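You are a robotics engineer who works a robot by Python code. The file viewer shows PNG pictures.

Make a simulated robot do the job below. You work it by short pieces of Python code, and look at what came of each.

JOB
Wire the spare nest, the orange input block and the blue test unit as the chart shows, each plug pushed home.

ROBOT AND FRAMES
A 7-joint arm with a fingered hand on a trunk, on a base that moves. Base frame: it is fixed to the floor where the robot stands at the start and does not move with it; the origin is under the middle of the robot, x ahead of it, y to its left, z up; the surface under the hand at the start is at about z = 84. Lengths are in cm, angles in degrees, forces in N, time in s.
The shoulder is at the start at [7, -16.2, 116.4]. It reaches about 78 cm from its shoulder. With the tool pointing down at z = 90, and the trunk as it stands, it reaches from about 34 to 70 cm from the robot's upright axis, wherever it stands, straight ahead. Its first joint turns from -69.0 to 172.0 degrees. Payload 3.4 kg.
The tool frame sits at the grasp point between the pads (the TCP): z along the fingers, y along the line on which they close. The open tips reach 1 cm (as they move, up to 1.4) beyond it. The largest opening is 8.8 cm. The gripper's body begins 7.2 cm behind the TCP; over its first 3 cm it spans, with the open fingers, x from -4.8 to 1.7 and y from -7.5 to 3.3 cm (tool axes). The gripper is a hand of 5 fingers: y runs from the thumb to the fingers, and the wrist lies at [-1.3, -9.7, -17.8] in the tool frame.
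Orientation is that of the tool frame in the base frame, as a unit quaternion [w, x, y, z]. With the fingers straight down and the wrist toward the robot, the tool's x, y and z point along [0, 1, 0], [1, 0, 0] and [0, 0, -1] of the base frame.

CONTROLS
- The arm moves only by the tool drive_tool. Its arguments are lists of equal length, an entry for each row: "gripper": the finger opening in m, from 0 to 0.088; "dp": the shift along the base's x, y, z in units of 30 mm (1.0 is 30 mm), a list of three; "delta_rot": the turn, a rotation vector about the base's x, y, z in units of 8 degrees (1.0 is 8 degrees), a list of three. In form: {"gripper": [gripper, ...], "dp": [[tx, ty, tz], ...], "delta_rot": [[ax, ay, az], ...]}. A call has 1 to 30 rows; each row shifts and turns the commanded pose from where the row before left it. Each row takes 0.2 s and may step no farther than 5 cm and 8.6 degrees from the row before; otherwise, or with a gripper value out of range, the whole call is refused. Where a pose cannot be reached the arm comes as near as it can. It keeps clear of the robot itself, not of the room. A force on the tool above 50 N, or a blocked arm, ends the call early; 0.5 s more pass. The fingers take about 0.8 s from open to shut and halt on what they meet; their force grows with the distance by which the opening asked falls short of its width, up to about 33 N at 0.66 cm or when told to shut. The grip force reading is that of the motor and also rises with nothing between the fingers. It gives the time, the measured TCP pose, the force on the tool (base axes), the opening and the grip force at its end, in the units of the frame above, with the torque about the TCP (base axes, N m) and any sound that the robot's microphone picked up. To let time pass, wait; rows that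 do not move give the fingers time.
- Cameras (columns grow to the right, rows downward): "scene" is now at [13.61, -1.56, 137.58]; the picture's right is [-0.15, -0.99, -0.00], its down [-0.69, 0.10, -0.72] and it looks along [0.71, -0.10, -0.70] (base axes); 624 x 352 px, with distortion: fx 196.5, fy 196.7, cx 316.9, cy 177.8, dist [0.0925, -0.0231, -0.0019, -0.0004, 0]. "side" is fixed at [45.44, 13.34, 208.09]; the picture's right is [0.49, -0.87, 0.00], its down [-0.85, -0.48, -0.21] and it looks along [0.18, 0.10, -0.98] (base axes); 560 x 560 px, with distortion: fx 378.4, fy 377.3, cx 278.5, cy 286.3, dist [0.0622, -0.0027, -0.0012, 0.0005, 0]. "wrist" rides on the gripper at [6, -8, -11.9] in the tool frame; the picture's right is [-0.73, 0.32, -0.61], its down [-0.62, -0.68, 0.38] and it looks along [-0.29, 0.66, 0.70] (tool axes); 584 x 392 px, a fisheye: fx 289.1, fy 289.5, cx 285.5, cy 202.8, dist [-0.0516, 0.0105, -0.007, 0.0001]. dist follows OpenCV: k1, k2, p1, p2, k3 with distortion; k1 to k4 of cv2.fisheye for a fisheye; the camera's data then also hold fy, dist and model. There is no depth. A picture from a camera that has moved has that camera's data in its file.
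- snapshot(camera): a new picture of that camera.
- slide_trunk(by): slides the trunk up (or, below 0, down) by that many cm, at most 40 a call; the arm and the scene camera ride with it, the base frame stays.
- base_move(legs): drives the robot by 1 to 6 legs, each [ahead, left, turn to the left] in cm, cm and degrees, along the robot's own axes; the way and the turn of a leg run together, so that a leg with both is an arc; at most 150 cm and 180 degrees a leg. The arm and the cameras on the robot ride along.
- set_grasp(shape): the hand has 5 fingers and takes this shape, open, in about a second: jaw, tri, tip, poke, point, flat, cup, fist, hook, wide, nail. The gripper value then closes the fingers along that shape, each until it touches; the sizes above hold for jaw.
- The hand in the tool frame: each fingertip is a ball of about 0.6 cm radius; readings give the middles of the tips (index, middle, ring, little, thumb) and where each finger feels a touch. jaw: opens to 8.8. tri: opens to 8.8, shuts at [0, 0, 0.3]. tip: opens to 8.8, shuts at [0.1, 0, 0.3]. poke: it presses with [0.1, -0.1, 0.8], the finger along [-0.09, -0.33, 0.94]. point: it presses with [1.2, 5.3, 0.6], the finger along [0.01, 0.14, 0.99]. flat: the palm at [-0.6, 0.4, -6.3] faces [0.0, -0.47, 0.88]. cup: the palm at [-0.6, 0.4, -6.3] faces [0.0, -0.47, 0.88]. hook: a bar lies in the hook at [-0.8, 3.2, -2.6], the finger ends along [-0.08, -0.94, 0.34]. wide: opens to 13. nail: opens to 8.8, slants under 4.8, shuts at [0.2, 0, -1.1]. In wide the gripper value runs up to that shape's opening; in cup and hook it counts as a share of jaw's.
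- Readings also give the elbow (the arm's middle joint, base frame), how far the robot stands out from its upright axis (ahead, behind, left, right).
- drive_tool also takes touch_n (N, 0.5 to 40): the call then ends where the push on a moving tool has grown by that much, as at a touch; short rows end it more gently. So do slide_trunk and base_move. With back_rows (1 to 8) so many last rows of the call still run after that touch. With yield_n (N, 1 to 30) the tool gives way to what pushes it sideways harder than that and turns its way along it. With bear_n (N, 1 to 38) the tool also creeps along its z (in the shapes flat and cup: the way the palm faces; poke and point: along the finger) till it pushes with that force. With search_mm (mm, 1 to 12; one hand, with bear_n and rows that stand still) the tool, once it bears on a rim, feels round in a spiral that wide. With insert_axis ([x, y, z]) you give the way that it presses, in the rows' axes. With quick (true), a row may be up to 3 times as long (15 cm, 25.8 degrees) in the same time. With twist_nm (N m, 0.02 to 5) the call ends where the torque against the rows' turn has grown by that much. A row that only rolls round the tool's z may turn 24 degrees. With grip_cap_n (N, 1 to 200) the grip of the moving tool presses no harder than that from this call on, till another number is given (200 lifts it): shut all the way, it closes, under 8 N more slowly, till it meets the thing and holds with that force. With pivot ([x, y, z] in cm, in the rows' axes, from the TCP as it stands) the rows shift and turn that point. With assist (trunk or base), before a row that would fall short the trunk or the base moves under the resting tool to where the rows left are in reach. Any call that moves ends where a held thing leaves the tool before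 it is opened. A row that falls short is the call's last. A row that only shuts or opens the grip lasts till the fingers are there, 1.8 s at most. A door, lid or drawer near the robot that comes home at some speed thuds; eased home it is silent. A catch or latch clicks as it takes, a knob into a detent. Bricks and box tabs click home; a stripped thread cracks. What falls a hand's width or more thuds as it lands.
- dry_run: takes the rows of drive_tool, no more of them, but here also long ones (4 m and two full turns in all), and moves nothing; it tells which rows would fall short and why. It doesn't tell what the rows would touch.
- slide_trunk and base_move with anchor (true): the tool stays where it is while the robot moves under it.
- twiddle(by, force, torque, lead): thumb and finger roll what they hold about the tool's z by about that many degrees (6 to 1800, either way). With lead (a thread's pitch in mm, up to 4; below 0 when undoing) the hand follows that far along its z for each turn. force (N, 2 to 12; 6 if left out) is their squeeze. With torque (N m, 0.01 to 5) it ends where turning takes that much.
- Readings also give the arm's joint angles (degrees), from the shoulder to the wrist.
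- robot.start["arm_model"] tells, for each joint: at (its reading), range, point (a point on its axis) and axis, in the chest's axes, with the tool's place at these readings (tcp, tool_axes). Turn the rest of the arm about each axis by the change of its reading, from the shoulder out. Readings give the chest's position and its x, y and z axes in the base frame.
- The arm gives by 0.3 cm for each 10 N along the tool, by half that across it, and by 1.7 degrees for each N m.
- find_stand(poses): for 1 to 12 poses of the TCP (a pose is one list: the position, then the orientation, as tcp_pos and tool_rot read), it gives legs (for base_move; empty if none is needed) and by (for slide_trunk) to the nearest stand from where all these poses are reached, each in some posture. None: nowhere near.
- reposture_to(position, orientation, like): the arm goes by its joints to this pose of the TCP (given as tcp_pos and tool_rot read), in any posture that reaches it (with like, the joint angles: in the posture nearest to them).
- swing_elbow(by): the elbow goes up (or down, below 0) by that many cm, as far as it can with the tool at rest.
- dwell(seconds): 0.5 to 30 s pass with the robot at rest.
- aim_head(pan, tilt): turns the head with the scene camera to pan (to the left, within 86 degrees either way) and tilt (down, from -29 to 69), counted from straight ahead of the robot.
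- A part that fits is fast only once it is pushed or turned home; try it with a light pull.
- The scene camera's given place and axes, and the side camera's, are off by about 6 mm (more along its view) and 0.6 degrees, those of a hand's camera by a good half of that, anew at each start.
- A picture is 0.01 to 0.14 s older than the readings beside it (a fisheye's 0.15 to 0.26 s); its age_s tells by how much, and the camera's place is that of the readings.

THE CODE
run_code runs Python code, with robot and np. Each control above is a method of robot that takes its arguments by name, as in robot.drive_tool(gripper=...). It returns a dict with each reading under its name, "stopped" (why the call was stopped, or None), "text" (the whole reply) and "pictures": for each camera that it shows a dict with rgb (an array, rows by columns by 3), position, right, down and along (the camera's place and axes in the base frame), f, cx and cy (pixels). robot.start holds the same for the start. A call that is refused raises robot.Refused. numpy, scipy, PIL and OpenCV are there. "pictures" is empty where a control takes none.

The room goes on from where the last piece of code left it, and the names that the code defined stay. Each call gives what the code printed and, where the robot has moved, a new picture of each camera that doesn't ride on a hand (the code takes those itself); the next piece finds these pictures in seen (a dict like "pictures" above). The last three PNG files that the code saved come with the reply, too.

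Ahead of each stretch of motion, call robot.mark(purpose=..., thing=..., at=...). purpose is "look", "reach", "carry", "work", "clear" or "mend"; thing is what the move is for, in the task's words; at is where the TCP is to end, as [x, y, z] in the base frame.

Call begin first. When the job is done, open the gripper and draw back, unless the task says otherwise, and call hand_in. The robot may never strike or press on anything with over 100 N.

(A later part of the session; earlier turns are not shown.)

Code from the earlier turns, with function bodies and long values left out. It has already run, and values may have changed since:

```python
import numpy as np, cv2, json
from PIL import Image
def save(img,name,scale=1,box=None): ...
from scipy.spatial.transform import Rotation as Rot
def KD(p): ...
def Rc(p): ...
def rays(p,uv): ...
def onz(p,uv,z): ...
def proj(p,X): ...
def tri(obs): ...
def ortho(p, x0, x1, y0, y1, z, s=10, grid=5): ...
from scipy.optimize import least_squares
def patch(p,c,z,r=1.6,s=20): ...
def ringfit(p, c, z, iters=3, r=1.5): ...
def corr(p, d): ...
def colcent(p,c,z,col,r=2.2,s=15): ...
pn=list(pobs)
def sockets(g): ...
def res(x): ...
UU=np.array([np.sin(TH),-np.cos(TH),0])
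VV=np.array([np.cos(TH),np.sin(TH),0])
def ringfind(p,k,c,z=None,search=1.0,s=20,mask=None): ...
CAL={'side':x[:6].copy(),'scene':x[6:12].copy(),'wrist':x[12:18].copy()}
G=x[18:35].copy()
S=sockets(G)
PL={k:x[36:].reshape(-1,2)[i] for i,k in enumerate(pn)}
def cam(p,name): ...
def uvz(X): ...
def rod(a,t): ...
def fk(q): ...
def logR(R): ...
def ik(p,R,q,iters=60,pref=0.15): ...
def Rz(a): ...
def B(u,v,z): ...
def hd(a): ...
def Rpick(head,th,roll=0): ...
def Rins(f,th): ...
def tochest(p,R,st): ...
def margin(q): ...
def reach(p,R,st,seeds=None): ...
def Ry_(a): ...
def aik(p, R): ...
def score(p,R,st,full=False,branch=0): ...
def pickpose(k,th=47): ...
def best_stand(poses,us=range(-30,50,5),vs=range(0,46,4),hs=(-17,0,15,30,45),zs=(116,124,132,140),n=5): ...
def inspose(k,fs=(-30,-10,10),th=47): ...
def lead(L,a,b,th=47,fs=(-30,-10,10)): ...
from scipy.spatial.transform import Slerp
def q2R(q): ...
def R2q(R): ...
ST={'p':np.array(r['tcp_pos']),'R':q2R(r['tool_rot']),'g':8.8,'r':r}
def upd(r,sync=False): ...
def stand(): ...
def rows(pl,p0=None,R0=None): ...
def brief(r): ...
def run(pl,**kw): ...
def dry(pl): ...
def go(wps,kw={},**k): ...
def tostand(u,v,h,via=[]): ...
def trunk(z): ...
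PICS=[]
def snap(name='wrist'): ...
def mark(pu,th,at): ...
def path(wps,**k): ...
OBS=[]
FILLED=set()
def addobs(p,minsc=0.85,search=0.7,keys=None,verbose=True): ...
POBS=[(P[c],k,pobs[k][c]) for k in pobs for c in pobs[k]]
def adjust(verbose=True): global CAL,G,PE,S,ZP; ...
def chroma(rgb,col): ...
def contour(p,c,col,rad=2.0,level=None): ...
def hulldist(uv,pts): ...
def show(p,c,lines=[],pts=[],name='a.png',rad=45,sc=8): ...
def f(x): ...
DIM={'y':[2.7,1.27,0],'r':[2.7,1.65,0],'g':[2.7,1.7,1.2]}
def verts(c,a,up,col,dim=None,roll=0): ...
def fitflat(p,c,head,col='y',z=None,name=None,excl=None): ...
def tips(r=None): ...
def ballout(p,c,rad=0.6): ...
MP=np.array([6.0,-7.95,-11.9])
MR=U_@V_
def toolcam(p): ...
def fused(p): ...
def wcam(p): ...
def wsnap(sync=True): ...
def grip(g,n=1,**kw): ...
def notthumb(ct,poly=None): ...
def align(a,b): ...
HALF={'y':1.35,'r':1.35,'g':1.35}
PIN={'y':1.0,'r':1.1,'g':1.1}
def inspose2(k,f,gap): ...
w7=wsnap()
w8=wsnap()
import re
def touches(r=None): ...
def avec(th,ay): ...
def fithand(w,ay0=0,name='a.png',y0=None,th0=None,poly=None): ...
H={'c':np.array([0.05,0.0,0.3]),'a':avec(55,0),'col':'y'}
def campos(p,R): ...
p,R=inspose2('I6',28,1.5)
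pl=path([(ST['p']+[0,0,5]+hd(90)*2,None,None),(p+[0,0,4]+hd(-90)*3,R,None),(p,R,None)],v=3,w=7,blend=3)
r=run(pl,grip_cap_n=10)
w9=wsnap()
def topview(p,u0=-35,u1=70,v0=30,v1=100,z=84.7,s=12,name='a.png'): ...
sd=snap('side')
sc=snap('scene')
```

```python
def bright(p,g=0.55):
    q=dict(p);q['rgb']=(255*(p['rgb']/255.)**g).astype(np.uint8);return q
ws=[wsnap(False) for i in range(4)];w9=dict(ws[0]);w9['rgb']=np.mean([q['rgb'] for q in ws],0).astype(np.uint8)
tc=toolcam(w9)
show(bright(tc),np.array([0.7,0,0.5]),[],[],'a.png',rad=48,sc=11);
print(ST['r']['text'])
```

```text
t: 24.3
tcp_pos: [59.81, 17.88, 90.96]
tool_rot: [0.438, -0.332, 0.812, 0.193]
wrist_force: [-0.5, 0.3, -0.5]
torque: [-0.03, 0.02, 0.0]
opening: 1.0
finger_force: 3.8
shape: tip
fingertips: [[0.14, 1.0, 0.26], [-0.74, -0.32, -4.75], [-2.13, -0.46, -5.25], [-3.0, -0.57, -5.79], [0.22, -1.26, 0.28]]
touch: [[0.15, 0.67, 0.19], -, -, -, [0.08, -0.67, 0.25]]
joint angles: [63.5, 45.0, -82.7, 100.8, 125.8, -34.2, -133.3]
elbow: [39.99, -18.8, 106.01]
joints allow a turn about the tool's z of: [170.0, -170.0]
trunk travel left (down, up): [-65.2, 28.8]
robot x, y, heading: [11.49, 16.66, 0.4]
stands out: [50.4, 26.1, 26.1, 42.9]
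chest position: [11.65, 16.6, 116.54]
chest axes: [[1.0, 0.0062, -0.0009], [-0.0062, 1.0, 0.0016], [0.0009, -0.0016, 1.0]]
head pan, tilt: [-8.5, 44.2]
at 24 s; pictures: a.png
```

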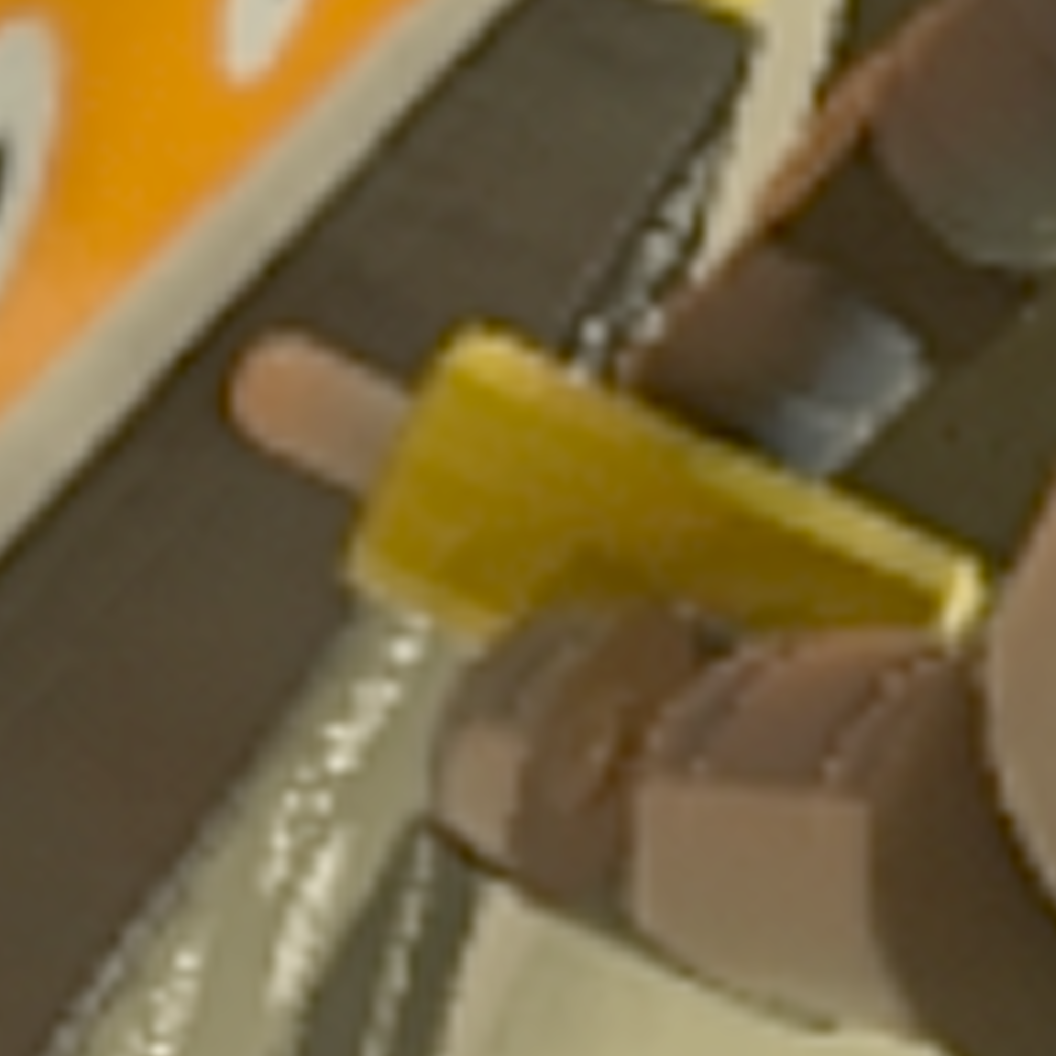

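```python
HANDPOLY=np.array([[232,345],[228,330],[250,270],[262,235],[300,185],[355,150],[375,140],[430,160],[510,200],[584,170],[584,392],[445,392],[445,345],[400,300],[330,320],[250,360]],np.float32)
def ringobs(w,search=0.8,minsc=0.8,keys=None):
    out=[]
    for k in (keys or S):
        if k in FILLED: continue
        uv=proj(w,S[k])[0];d=S[k]-w['position'];n=np.linalg.norm(d)
        if d@w['along']<0.3*n or not(15<uv[0]<569 and 15<uv[1]<377) or np.hypot(uv[0]-285,uv[1]-202)>270: continue
        if -d[2]/n<0.12 or n>45: continue
        c,sc=ringfind(w,k,S[k],search=search)
        if sc>minsc and np.abs(c-S[k]).max()<search-0.06: out.append((k,proj(w,c)[0],sc))
    return out
def localize(w,search=1.0,minsc=0.82,verbose=True,sync=True):
    # tool pose that fits the socket rings seen in this picture
    q=w
    for it in range(2):
        ob=ringobs(q,search,minsc)
        if not ob: print('no rings');return w
        X=np.array([S[k] for k,_,_ in ob]);U=np.array([u for _,u,_ in ob])
        def mk(x):
            dR=Rot.from_rotvec(x[3:]).as_matrix();q=dict(w);q['t']=w['t']+x[:3];q['Rt']=dR@w['Rt']
            q['position']=q['t']+dR@(w['position']-w['t']);q['right'],q['down'],q['along']=Rc(w)@dR.T;return q
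        s=least_squares(lambda x:np.r_[((proj(mk(x),X)-U)/0.3).ravel(),x[:3]/0.12,x[3:]/np.radians(0.15)],np.zeros(6),loss='soft_l1',x_scale=[1,1,1,.05,.05,.05]);q=mk(s.x)
    if verbose: print('rings',[k for k,_,_ in ob],'shift uvz',uvz(s.x[:3]),'rot',np.degrees(s.x[3:]),'rms px %.2f'%(0.3*np.sqrt(np.mean(s.fun[:-6]**2))))
    if sync: ST['p'],ST['R']=q['t'].copy(),q['Rt'].copy()
    return q
L9=localize(w9)
PIN['y']=0.92
def zoom2uv(p,c,rad,sc,xy):
    uv=proj(p,c)[0];return (np.array(xy,float)+.5)/sc-.5+[int(uv[0])-rad,int(uv[1])-rad]
z2=lambda xy:zoom2uv(tc,np.array([0.7,0,0.5]),48,11,xy)
def ony(tc,uv,y):
    d=rays(tc,uv)[0];return tc['position']+d*(y-tc['position'][1])/d[1]
for ay in (0,4,6,8,10):
    x=fithand(bright(w9,0.8),ay,None,th0=62);print('   manual tip',ony(tc,z2((232,376)),2.27*np.sin(np.radians(ay))))
print(uvz(L9['t']),uvz(S['I6']))
```

```text
rings ['E4', 'E5', 'I3', 'I4', 'I5', 'I6', 'I7', 'I8'] shift uvz [0.54 0.28 0.17] rot [ 0.02 -0.09  0.06] rms px 0.07
in hand c [0.23 0.   0.07] theta 67.0 ay 0.0 W 1.34 tip [2.32 0.   0.95] res 0.48
   manual tip [2.24 0.   1.05]
in hand c [0.18 0.   0.06] theta 61.3 ay 4.0 W 1.35 tip [2.17 0.16 1.15] res 0.44
   manual tip [2.16 0.16 1.31]
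in hand c [0.16 0.   0.06] theta 58.7 ay 5.9 W 1.36 tip [2.09 0.23 1.23] res 0.43
   manual tip [2.12 0.24 1.44]
in hand c [ 0.14 -0.    0.06] theta 55.7 ay 7.9 W 1.37 tip [2.   0.31 1.33] res 0.46
   manual tip [2.09 0.32 1.57]
in hand c [ 0.13 -0.    0.07] theta 53.0 ay 9.9 W 1.38 tip [1.92 0.39 1.42] res 0.51
   manual tip [2.05 0.39 1.7 ]
[ 1.1  62.79 91.15] [ 0.73 62.32 87.06]
at 24 s; pictures: none, as the robot has not moved
```

```python
def rawfused(p):
    t,R=fused(p);q=dict(p);q['position']=t+R@MP;q['right'],q['down'],q['along']=MR@R.T;q['name']='wrist';return q
# swap wrist pictures in the records for their fused poses
cache={}
def sw(p):
    if p['name']!='wrist' or p.get('isf'): return p
    if id(p) not in cache: cache[id(p)]=rawfused(p);cache[id(p)]['isf']=True
    return cache[id(p)]
OBS=[(sw(a),b,c) for a,b,c in OBS];POBS=[(sw(a),b,c) for a,b,c in POBS]
wr=[p for p in PICS if p['name']=='wrist'];print([(i,uvz(p['tcp']).round(1).tolist()) for i,p in enumerate(wr)])
def addwrist(p):
    L=localize(wcam(p),sync=False);q=sw(p)
    for k,u,_ in ringobs(L,0.6,0.82): OBS.append((q,k,u))
for i in (4,7,10,len(wr)-1): addwrist(wr[i])
import inspect
def adjust(verbose=True,sp=0.08,sr=0.08):
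    global G,S,CAL,ZP,PE
    pics=[];[pics.append(o[0]) for o in OBS+POBS if not any(o[0] is q for q in pics)]
    n=len(pics);grp=[[o for o in OBS if o[0] is q] for q in pics];pg=[[o for o in POBS if o[0] is q] for q in pics]
    def res(x):
        d={'side':x[:6],'scene':x[6:12],'wrist':x[12:18]};SS=sockets(x[18:35]);zp=x[35];PP=dict(zip(pn,x[36:76].reshape(-1,2)));e=x[76:].reshape(-1,6);r=[]
        for i,q in enumerate(pics):
            Q=corr(q,d[q['name']]+e[i])
            if grp[i]: r.append(((proj(Q,[SS[o[1]] for o in grp[i]])-np.array([o[2] for o in grp[i]]))/0.2).ravel())
            if pg[i]: r.append(((proj(Q,[[*PP[o[1]],zp+(0.2 if o[1][0] in 'RG' else 0)] for o in pg[i]])-np.array([o[2] for o in pg[i]]))/0.4).ravel())
            r.append(e[i]/np.r_[[sp]*3,[np.radians(sr)]*3])
        for c,s in (('side',1),('scene',1),('wrist',.55)):
            r.append(d[c][:3]/(np.array([.35,.35,.6])*s));r.append(d[c][3:]/np.radians(.35*s))
        r.append([(zp-84.65)/0.07])
        return np.concatenate(r)
    x0=np.r_[CAL['side'],CAL['scene'],CAL['wrist'],G,84.7,np.array([PL[k] for k in pn]).ravel(),np.zeros(6*n)]
    sol=least_squares(res,x0,x_scale='jac',max_nfev=30,loss='soft_l1',f_scale=2);x=sol.x
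    sd=np.sqrt(np.diag(np.linalg.inv(sol.jac.T@sol.jac)))
    CAL={'side':x[:6].copy(),'scene':x[6:12].copy(),'wrist':x[12:18].copy()};G=x[18:35].copy();S=sockets(G);ZP=x[35];PE=x[76:].reshape(-1,6)
    for k,v in zip(pn,x[36:76].reshape(-1,2)): PL[k]=v
    if verbose:
        print('rms',np.sqrt(np.mean(sol.fun**2)))
        for c in CAL: print(c,CAL[c][:3],np.degrees(CAL[c][3:]))
        print('wrist sd',sd[12:15],'E1',uvz(S['E1']),'I1',uvz(S['I1']),'TP',uvz(S['TP']),'sd',sd[23:26],'pitch',G[[4,9,10,11,16]],np.degrees(G[[3,8,15]]),'zp',round(ZP,2))
adjust();print(np.c_[PE[:,:3],np.degrees(PE[:,3:])])
```

```text
[(0, [24.1, 56.7, 115.2]), (1, [27.6, 47.8, 90.0]), (2, [27.6, 47.8, 90.0]), (3, [28.0, 48.0, 84.9]), (4, [28.0, 48.0, 84.9]), (5, [28.0, 48.0, 84.9]), (6, [28.1, 48.2, 85.1]), (7, [27.8, 48.2, 87.6]), (8, [28.3, 48.2, 85.2]), (9, [28.3, 48.2, 84.9]), (10, [28.3, 48.2, 85.0]), (11, [28.2, 48.2, 87.3]), (12, [0.6, 62.4, 91.0]), (13, [0.6, 62.4, 91.0]), (14, [0.6, 62.4, 91.0]), (15, [0.6, 62.4, 91.0]), (16, [0.6, 62.4, 91.0])]
rings ['E6', 'E7', 'E8', 'I6', 'I7', 'I8', 'IP', 'IB', 'TP', 'TB'] shift uvz [ 0.02  0.1  -0.06] rot [0.01 0.05 0.06] rms px 0.07
rings ['E6', 'E7', 'E8', 'I5', 'I6', 'I7', 'I8', 'IP', 'IB', 'TP', 'TB'] shift uvz [-0.13 -0.03  0.12] rot [-0.2  -0.02  0.15] rms px 0.07
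rings ['E6', 'E7', 'E8', 'I5', 'I6', 'I7', 'I8', 'IP', 'IB', 'TP', 'TB'] shift uvz [ 0.01  0.04 -0.05] rot [-0.05 -0.02  0.06] rms px 0.06
rings ['E4', 'E5', 'I3', 'I4', 'I5', 'I6', 'I7', 'I8'] shift uvz [0.54 0.28 0.17] rot [ 0.02 -0.09  0.06] rms px 0.07
rms 0.3877233826518649
side [ 0.01 -0.04  0.28] [0.04 0.05 0.44]
scene [ 0.31  0.29 -0.51] [-0.48  0.12  0.15]
wrist [-0.12  0.14  0.14] [-0.12  0.09 -0.17]
wrist sd [0.07 0.05 0.09] E1 [-24.47  75.22  87.16] I1 [-22.51  62.15  86.97] TP [ 2.07 48.04 87.38] sd [0.07 0.12 0.06] pitch [6.73 4.62 5.52 5.32 6.02] [17.12 17.1  17.15] zp 84.66
[[ 0.   -0.    0.    0.    0.    0.02]
 [ 0.04  0.02 -0.04 -0.02  0.01  0.01]
 [ 0.03 -0.04  0.01  0.01  0.01  0.02]
 [ 0.09 -0.02 -0.03  0.    0.02  0.06]
 [-0.02 -0.01  0.03 -0.   -0.01  0.  ]
 [ 0.    0.09  0.01 -0.01  0.01  0.01]
 [ 0.02  0.01  0.13 -0.02 -0.04  0.04]
 [-0.19 -0.06 -0.05 -0.05  0.01 -0.13]
 [-0.06  0.03  0.09 -0.   -0.   -0.02]
 [ 0.03  0.02 -0.16  0.05 -0.   -0.03]]
at 24 s; pictures: none, as the robot has not moved
```

```python
w9c=wcam(PICS[-1]);w9c['rgb']=w9['rgb'];L9=localize(w9c);tc=toolcam(w9c)
x=fithand(bright(w9c,0.8),6,None,th0=60)
tipm=ony(tc,z2((232,376)),0.24);print(tipm)
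tipm=ony(toolcam(w9c),zoom2uv(toolcam(w9c),np.array([0.7,0,0.5]),48,11,(0,0))*0+np.array([232.5/11-.5,376.5/11-.5])+[int(proj(corr({**tc,'position':MP.copy(),'right':MR[0],'down':MR[1],'along':MR[2]},np.array([-0.07,-0.06,0.4,*np.radians([-0.02,0.08,-0.16])])),[0.7,0,0.5])[0][i])-48 for i in (0,1)],0.24);print('manual',tipm)
H['a']=avec(60,6);H['c']=tipm-H['a']*2.27;print(H)
p,R=inspose2('I6',28,0.3);print(uvz(p),uvz(ST['p']),np.degrees(logR(R@ST['R'].T)),campos(p,R))
mark('carry','first plug of the yellow lead to IN 6',p)
r=go([(p,R,None)],v=1,w=4,acc=0.5)
w10=localize(wsnap());tc=toolcam(w10)
tip=H['c']+H['a']*2.27
show(bright(tc,0.7),tip,[],[proj(tc,tip),proj(w10,S['I6']),proj(w10,S['I6']+[0,0,0.3])],'a.png',rad=50,sc=9);print(uvz(w10['t']+w10['Rt']@tip-S['I6']))
```

```text
rings ['E4', 'E5', 'I3', 'I4', 'I5', 'I6', 'I7', 'I8'] shift uvz [ 0.15 -0.06  0.05] rot [-0.02 -0.03  0.05] rms px 0.06
in hand c [-0.07  0.    0.53] theta 58.5 ay 5.8 W 1.42 tip [1.85 0.23 1.71] res 0.49
[2.16 0.24 1.44]
manual [1.93 0.24 1.93]
{'c': array([-0.03,  0.  ,  0.8 ]), 'a': array([0.86, 0.1 , 0.5 ]), 'col': 'y'}
[ 0.88 61.49 89.91] [ 0.7  62.44 91.03] [-3.11 -7.05  0.05] [15.14 52.99 91.69]
t 25.4 uvz [ 0.72 61.54 89.92] err [0.   0.17 0.01] [-0.27 -0.05 -0.18] F [-1.0, 0.9, 0.0] open 1.0 4.4 q [  65.   47.  -88.  106.  118.  -27. -133.] stop None
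   | touch: [[0.09, 0.64, 0.27], -, -, -, [0.11, -0.66, 0.2]]
   | joints allow a turn about the tool's z of: [160.0, -150.0]
rings ['E4', 'I4', 'I5', 'I6', 'I7', 'I8'] shift uvz [-0.15 -0.06 -0.19] rot [ 0.41 -0.    0.  ] rms px 0.12
[-0.31  0.03  0.1 ]
at 25 s; pictures: scene, side, a.png
```

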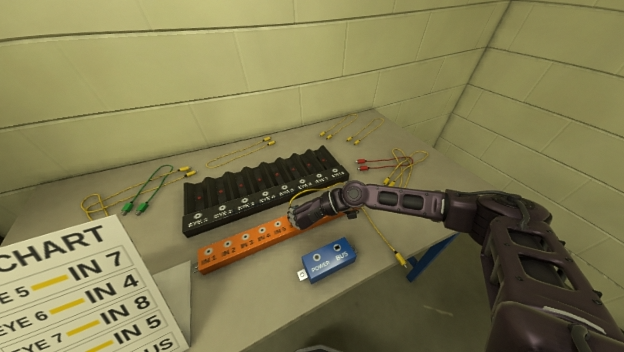

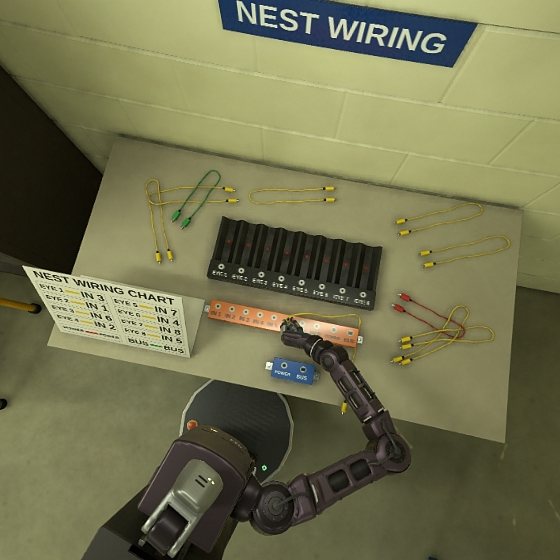

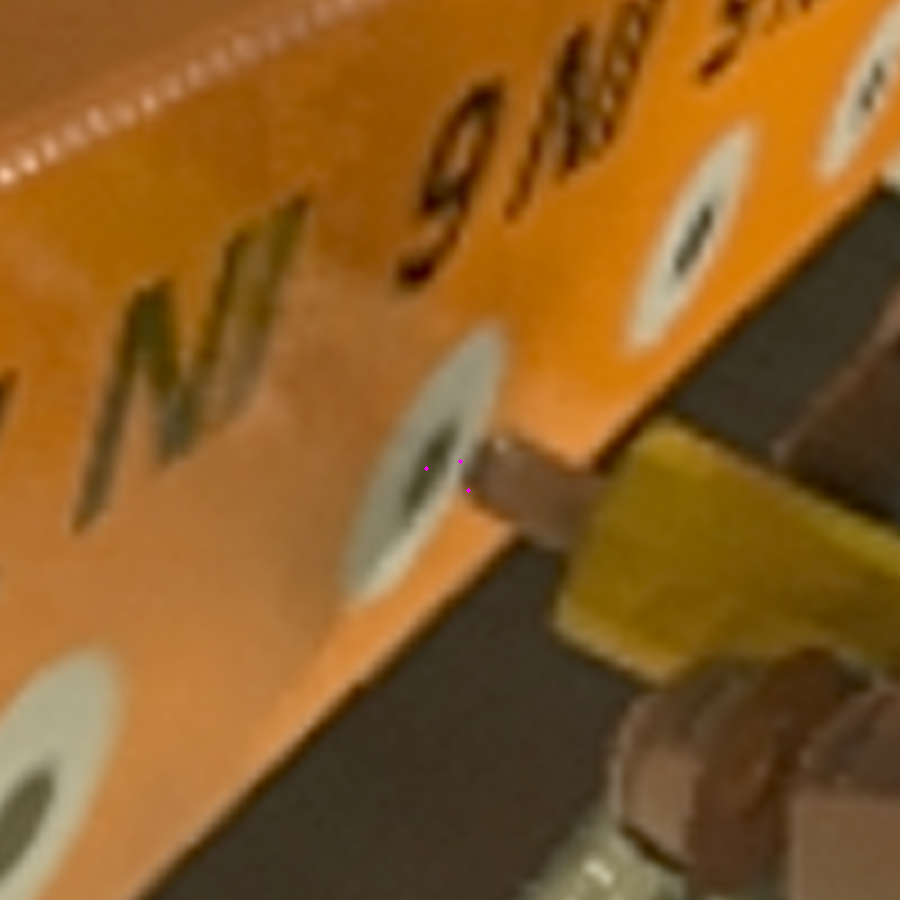

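```python
def fithand(w,ay0=0,name='a.png',th0=None,poly=None,noff=0.1,g=0.8):
    col=H['col'];tc=bright(toolcam(w),g);t=touches()
    m=(np.array(t[0])+np.array(t[4]))/2 if t and t[0] and t[4] else np.array([0.08,0,0.27])
    ct=contour(tc,H['c'],col);ct=ct[notthumb(ct,poly)];W0=DIM[col][1]+0.05
    def V(x): return proj(tc,verts(x[:3],avec(x[3],x[4]),np.cross(avec(x[3],x[4]),[0,1.,0]),col,[DIM[col][0]+0.05,x[5],DIM[col][2]]))
    def f(x):
        a=avec(x[3],x[4]);n=np.cross(a,[0,1.,0])*np.sign(x[3]);d=x[:3]-m-noff*n;ray=m-tc['position'];ray-=(ray@a)*a;ray/=np.linalg.norm(ray)
        return np.r_[hulldist(V(x),ct)[0]/0.5,d@ray/0.01,(x[4]-ay0)/0.3,(x[5]-W0)/0.03]
    th0=np.degrees(np.arctan2(H['a'][0],H['a'][2])) if th0 is None else th0
    s=least_squares(f,[m[0]+1e-3,m[1]+1e-3,m[2]+0.1,th0,ay0+1e-3,W0],loss='cauchy',f_scale=1.5,jac='3-point',x_scale=[1,1,1,20,20,1]);x=s.x
    H['c'],H['a']=x[:3].copy(),avec(x[3],x[4]);tip=H['c']+H['a']*(HALF[col]+PIN[col])
    print('in hand c',x[:3],'theta %.1f ay %.1f W %.2f'%tuple(x[3:]),'tip',tip,'res %.2f'%np.median(np.abs(s.fun[:-3]*.5)))
    if name: show(tc,np.array([0.4,0,0.5]),[hulldist(V(x),ct)[1]],[ct,proj(tc,tip)],name,rad=50,sc=6)
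    return x
uvt=zoom2uv(tc,tip,50,9,(466,472))
x=fithand(w9c,6,None,th0=60);tip0=H['c']+H['a']*2.27
tc=toolcam(w10);tipm=tc['position']+rays(tc,uvt)[0]*np.linalg.norm(tip0-tc['position']);print(tipm)
H['c']=tipm-H['a']*2.27
err=w10['t']+w10['Rt']@tipm-S['I6'];print('tip rel socket',uvz(err),'axis',uvz(w10['Rt']@H['a']))
p1=ST['p']-np.r_[err[:2],0]
mark('work','first plug of the yellow lead into IN 6',p1-[0,0,err[2]+0.9])
r=go([(p1,None,None),(p1-[0,0,err[2]+0.6],None,None)],v=0.2,acc=0.2,blend=0.05,kw=dict(touch_n=2.5))
w11=localize(wsnap());tc=toolcam(w11)
show(bright(tc,0.7),tipm,[],[proj(tc,tipm),proj(w11,S['I6'])],'a.png',rad=50,sc=9);print(uvz(w11['t']+w11['Rt']@tipm-S['I6']))
```

```text
in hand c [-0.01 -0.11  0.35] theta 58.0 ay 5.8 W 1.40 tip [1.91 0.12 1.55] res 0.43
[1.95 0.02 1.62]
tip rel socket [ 0.   -0.12  0.25] axis [-0.02  0.03 -1.  ]
t 27.0 uvz [ 0.8  61.67 89.52] err [ 0.1  -0.2   0.66] [-0.4   0.22 -0.09] F [-0.3, 1.3, 0.4] open 1.03 6.3 q [  64.   47.  -88.  105.  118.  -28. -134.] stop stopped in row 5: the force on the tool changed by as much as was asked; the commanded pose now lies on the row's line, as far along as the tool got
   | touch: [[0.03, 0.76, 0.42], -, -, -, [0.09, -0.76, 0.22]]
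   | joints allow a turn about the tool's z of: [160.0, -150.0]
   | stopped in row 5: the force on the tool changed by as much as was asked; the commanded pose now lies on the row's line, as far along as the tool got
rings ['I4', 'I5', 'I7', 'I8'] shift uvz [-0.14 -0.1  -0.33] rot [0.03 0.01 0.  ] rms px 0.05
[ 0.12  0.03 -0.27]
at 27 s; pictures: scene, side, a.png
```

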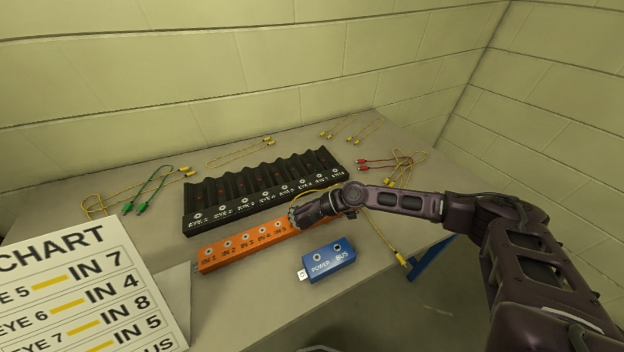

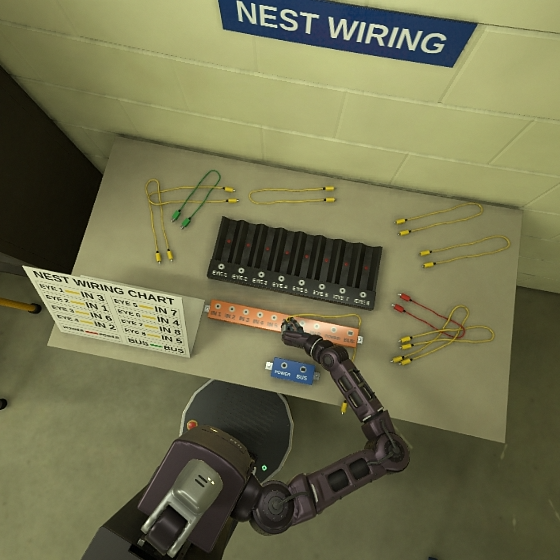

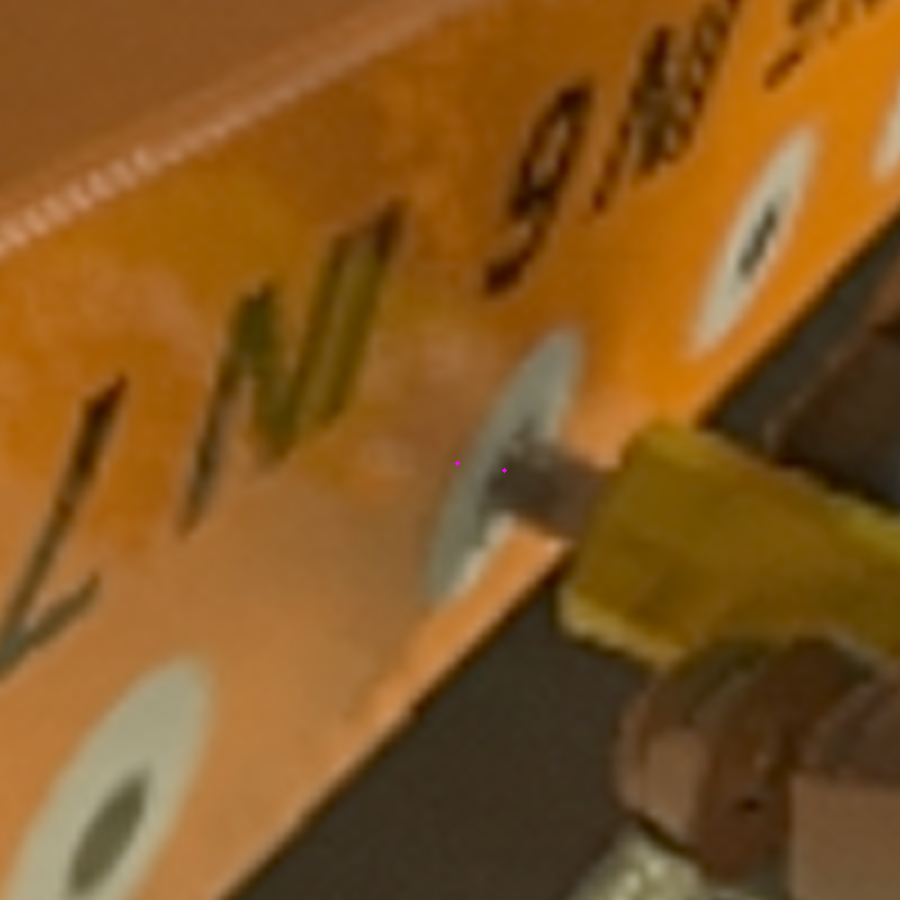

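```python
w11=localize(wsnap());tc=toolcam(w11)
show(bright(tc,0.7),tipm,[],[proj(tc,tipm),proj(w11,S['I6'])],'a.png',rad=40,sc=9);print(uvz(w11['t']+w11['Rt']@tipm-S['I6']))
```

```text
rings ['I4', 'I5', 'I7', 'I8'] shift uvz [-0.14 -0.1  -0.33] rot [0.03 0.01 0.01] rms px 0.05
[ 0.12  0.03 -0.27]
at 27 s; pictures: a.png
```

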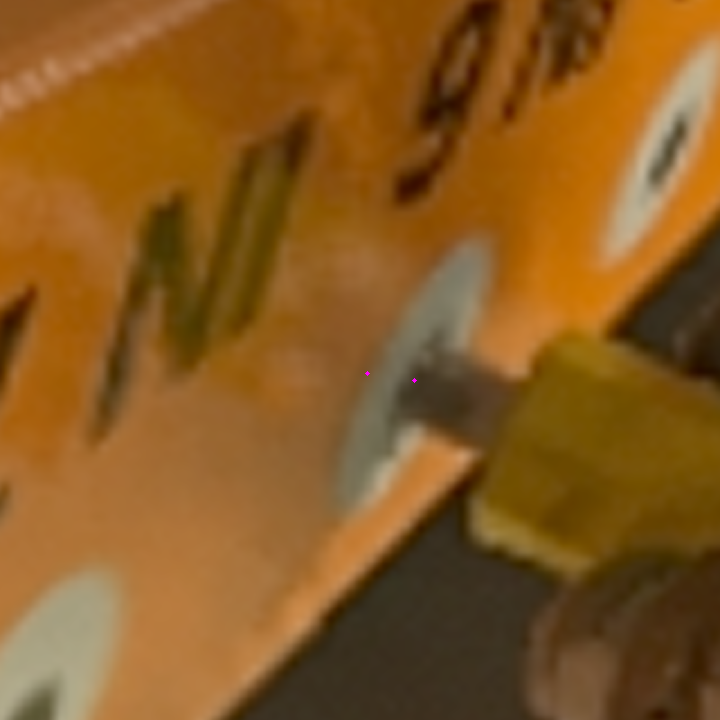

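```python
z0=ST['p'][2]
r=grip(0,7,bear_n=8,insert_axis=[0,0,-1],grip_cap_n=14);print(r['fingertips'],r['torque'])
w12=localize(wsnap());tc=toolcam(w12)
show(bright(tc,0.7),tipm,[],[proj(tc,tipm),proj(w12,S['I6'])],'a.png',rad=50,sc=8);print(uvz(w12['t']+w12['Rt']@tipm-S['I6']))
```

```text
t 28.8 uvz [ 0.88 61.62 89.  ] err [ 0.   -0.2  -0.19] [ 0.35 -0.04 -0.03] F [-0.5, -0.5, 6.2] open 0.81 14.4 q [  63.   46.  -87.  104.  119.  -28. -135.] stop None
   | mean force: [-1.25, 0.48, 3.84]
   | touch: [[0.12, 0.78, 0.36], -, -, -, [-0.1, -0.55, 0.21]]
   | joints allow a turn about the tool's z of: [160.0, -150.0]
[[-0.03, 1.12, 0.4], [-0.7, -0.21, -4.98], [-2.09, -0.39, -5.48], [-3.06, -0.43, -5.93], [-0.15, -1.06, 0.18]] [0.02, 0.02, 0.04]
rings ['I5', 'I7', 'I8'] shift uvz [-0.25  0.02 -0.15] rot [-0.05 -0.01  0.02] rms px 0.06
[ 0.06  0.04 -0.61]
at 29 s; pictures: scene, side, a.png
```

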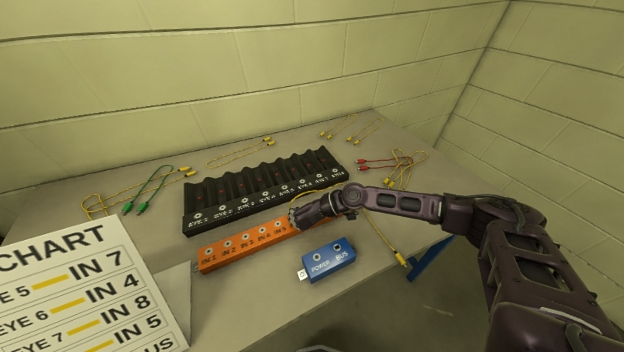

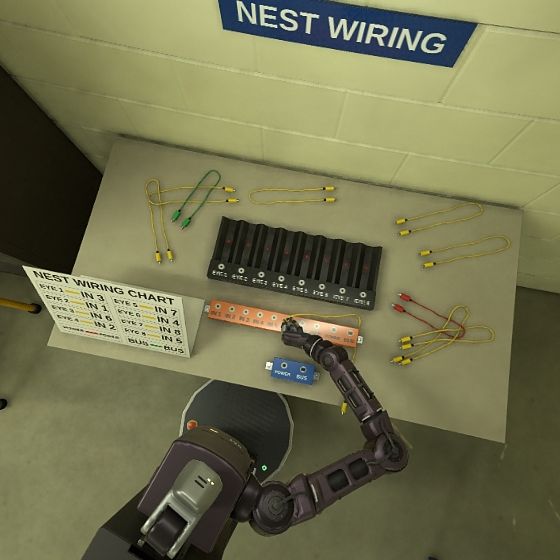

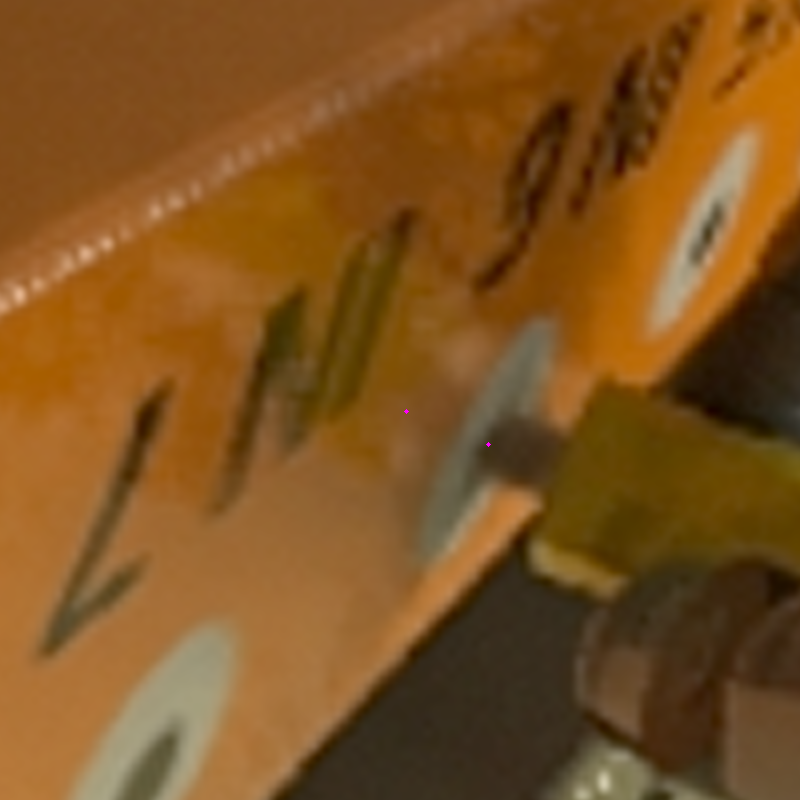

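```python
r=grip(0,3,bear_n=14,insert_axis=[0,0,-1],search_mm=3,grip_cap_n=18);print(r['fingertips'],r['torque'])
w13=localize(wsnap());tc=toolcam(w13)
show(bright(tc,0.7),tipm,[],[proj(tc,tipm),proj(w13,S['I6'])],'a.png',rad=50,sc=8);print(uvz(w13['t']+w13['Rt']@tipm-S['I6']))
```

```text
t 38.9 uvz [ 1.15 60.81 88.65] err [-0.67 -0.75 -0.19] [ 0.48 -0.23 -0.  ] F [-1.7, -4.6, 0.1] open 0.07 17.8 q [  60.   48.  -85.  106.  117.  -28. -135.] stop stopped in row 3: the held thing left the tool; the commanded pose is now the measured one
   | mean force: [0.22, -0.23, 5.57]
   | joints allow a turn about the tool's z of: [160.0, -140.0]
   | the tool went since the first touch: [-0.79, -0.55, -0.42]
   | stopped in row 3: the held thing left the tool; the commanded pose is now the measured one
[[0.04, 0.53, 0.34], [-0.8, -0.29, -4.15], [-2.06, -0.6, -4.79], [-3.01, -0.68, -5.37], [0.44, -0.06, 0.09]] [-0.01, 0.0, -0.01]
no rings
[ 0.56 -0.78 -0.85]
at 39 s; pictures: scene, side, a.png
```

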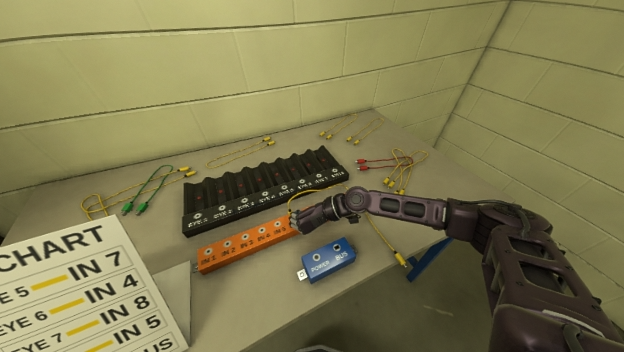

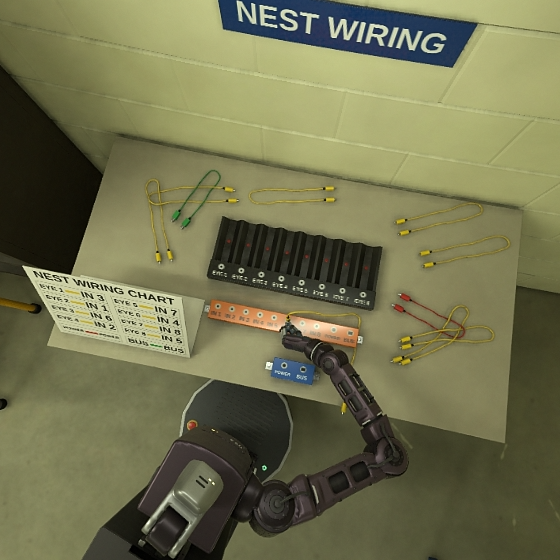

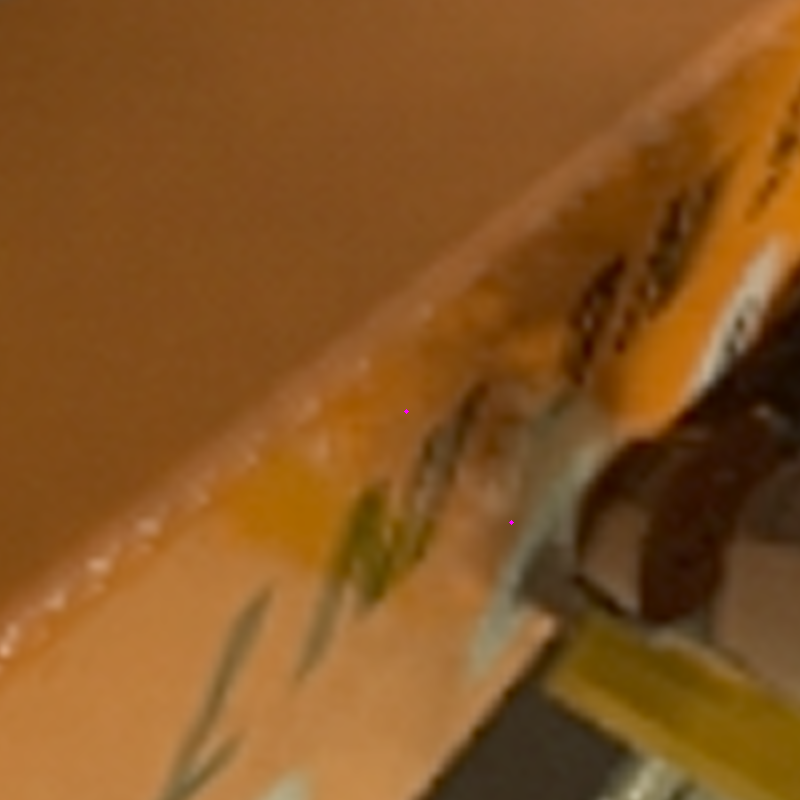

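```python
ws=[wsnap(False) for i in range(4)];w13=dict(ws[0]);w13['rgb']=np.mean([q['rgb'] for q in ws],0).astype(np.uint8)
tc=toolcam(w13)
show(bright(tc,0.6),np.array([0.3,-0.5,0.8]),[],[],'a.png',rad=60,sc=8);save(w13['rgb'],'b.png',2)
sd=snap('side');sc=snap('scene')
Image.fromarray(np.hstack([show(sd,S['I6'],name=None,rad=25,sc=12),show(sc,S['I6'],name=None,rad=25,sc=12)])).save('c.png')
```

```text
at 39 s; pictures: a.png, b.png, c.png
```

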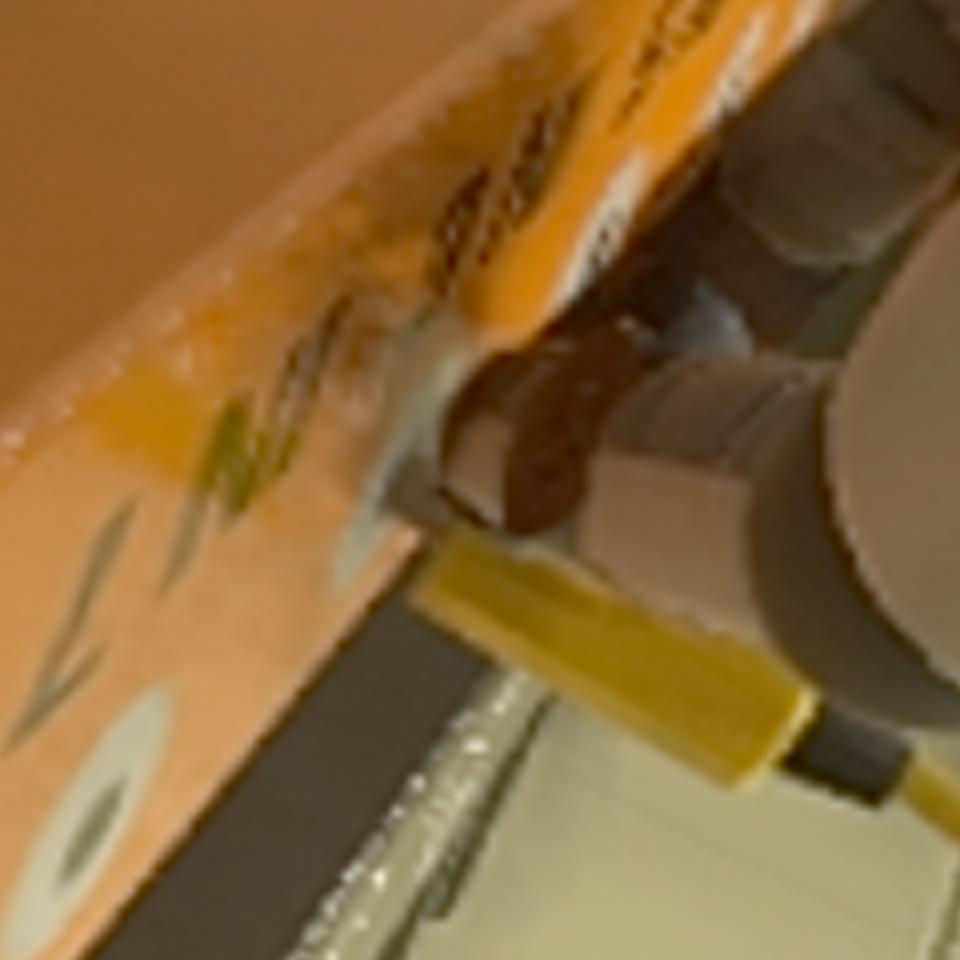

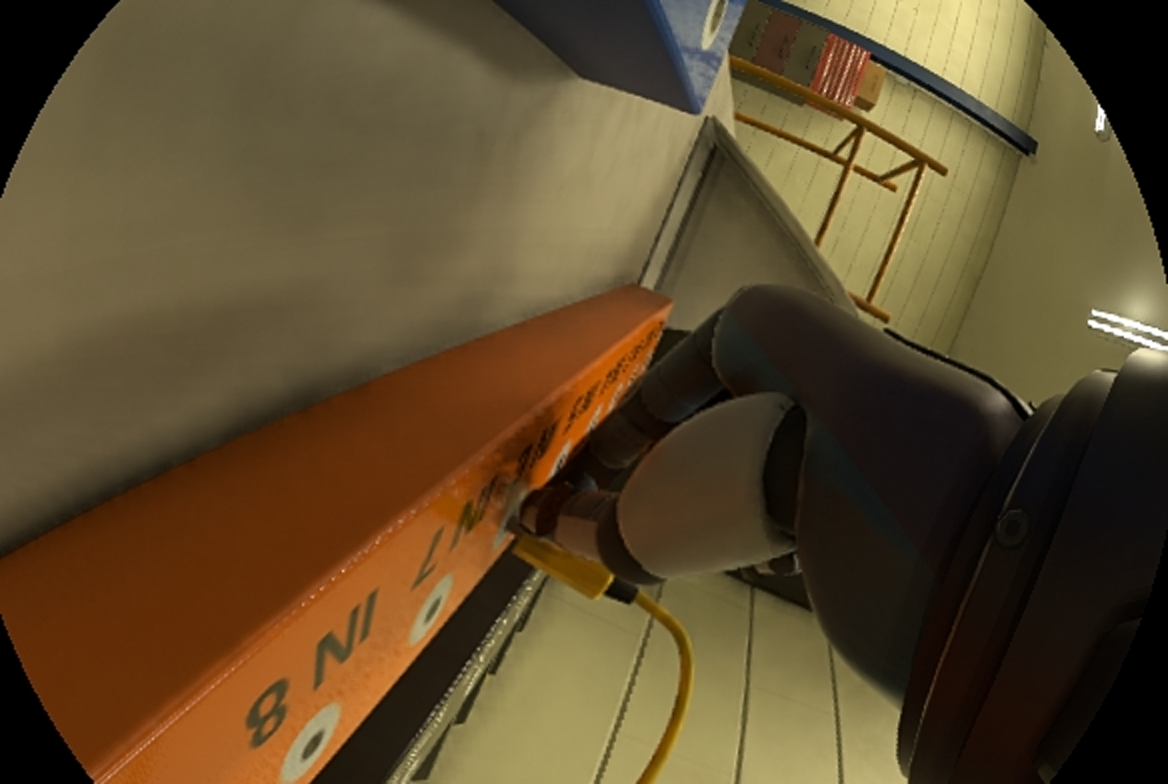

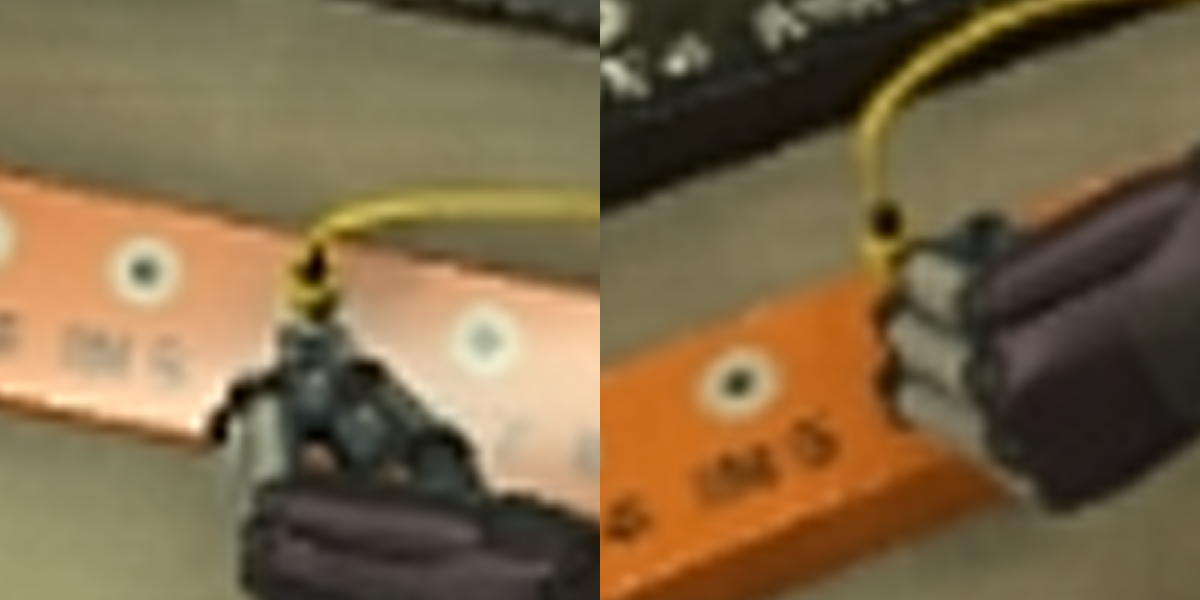

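```python
L=localize(w13,minsc=0.7)
c_=np.array([0.3,-0.5,0.8])
u_w=zoom2uv(tc,c_,60,8,(848,757));u_s=zoom2uv(sd,S['I6'],25,12,(315,265));u_c=zoom2uv(sc,S['I6'],25,12,(284,218))
X,e=tri([(L,u_w),(sd,u_s),(sc,u_c)]);print('relief middle',uvz(X-S['I6']),e)
for nm,xy in [('pin base',(392,488)),('front corner',(408,600)),('rear corner',(737,790)),('relief mid',(848,757))]:
    d=rays(L,zoom2uv(tc,c_,60,8,xy))[0];o=L['position'];t_=((S['I6']-o)[:2]@d[:2])/(d[:2]@d[:2]);print(nm,uvz(o+d*t_-S['I6']))
print(uvz(L['t']-S['I6']))
```

```text
no rings
relief middle [-0.18  0.54  3.94] [0.27, 0.03, 0.28]
pin base [0.17 0.24 0.29]
front corner [0.58 0.76 0.78]
rear corner [0.68 0.88 3.47]
relief mid [0.33 0.45 4.06]
[ 0.56 -1.3   1.64]
at 39 s; pictures: none, as the robot has not moved
```

```python
M0=np.array([0.08,0,0.27])
wsnap();ST['p']=ST['p']+B(-0.2,0,-0.22)
R=Rins(28,46);cen=S['I6']+B(0,0.1,1.9);p=cen-R@M0
mark('mend','first plug of the yellow lead in IN 6',p)
back=-hd(28)
r=go([(p+back*1.3,Slerp([0,1],Rot.from_matrix([ST['R'],R]))(0.7).as_matrix(),3.0),(p,R,None)],v=0.6,w=4,acc=0.3,blend=0.3)
w14=localize(wsnap());tc=toolcam(w14)
show(bright(tc,0.7),M0,[],[proj(tc,M0),proj(w14,S['I6'])],'a.png',rad=60,sc=7);print(uvz(w14['t']+w14['Rt']@M0-S['I6']),r['fingertips'])
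```

```text
t 40.7 uvz [ 0.58 62.16 89.36] err [0.03 0.08 0.25] [0.03 0.17 0.41] F [-0.7, 0.3, -0.5] open 3.15 0.1 q [  69.   42.  -88.   98.  120.  -40. -120.] stop None
   | joints allow a turn about the tool's z of: [180.0, -180.0]
rings ['E4', 'I3', 'I4', 'I5', 'I6', 'I7', 'I8'] shift uvz [-0.08 -0.01 -0.24] rot [ 0.07 -0.28 -0.13] rms px 0.14
[-0.19  0.17  1.96] [[-0.03, 2.05, 0.31], [-0.79, -0.29, -4.04], [-2.05, -0.53, -4.68], [-3.03, -0.72, -5.17], [-0.01, -2.19, 0.19]]
at 41 s; pictures: scene, side, a.png
```

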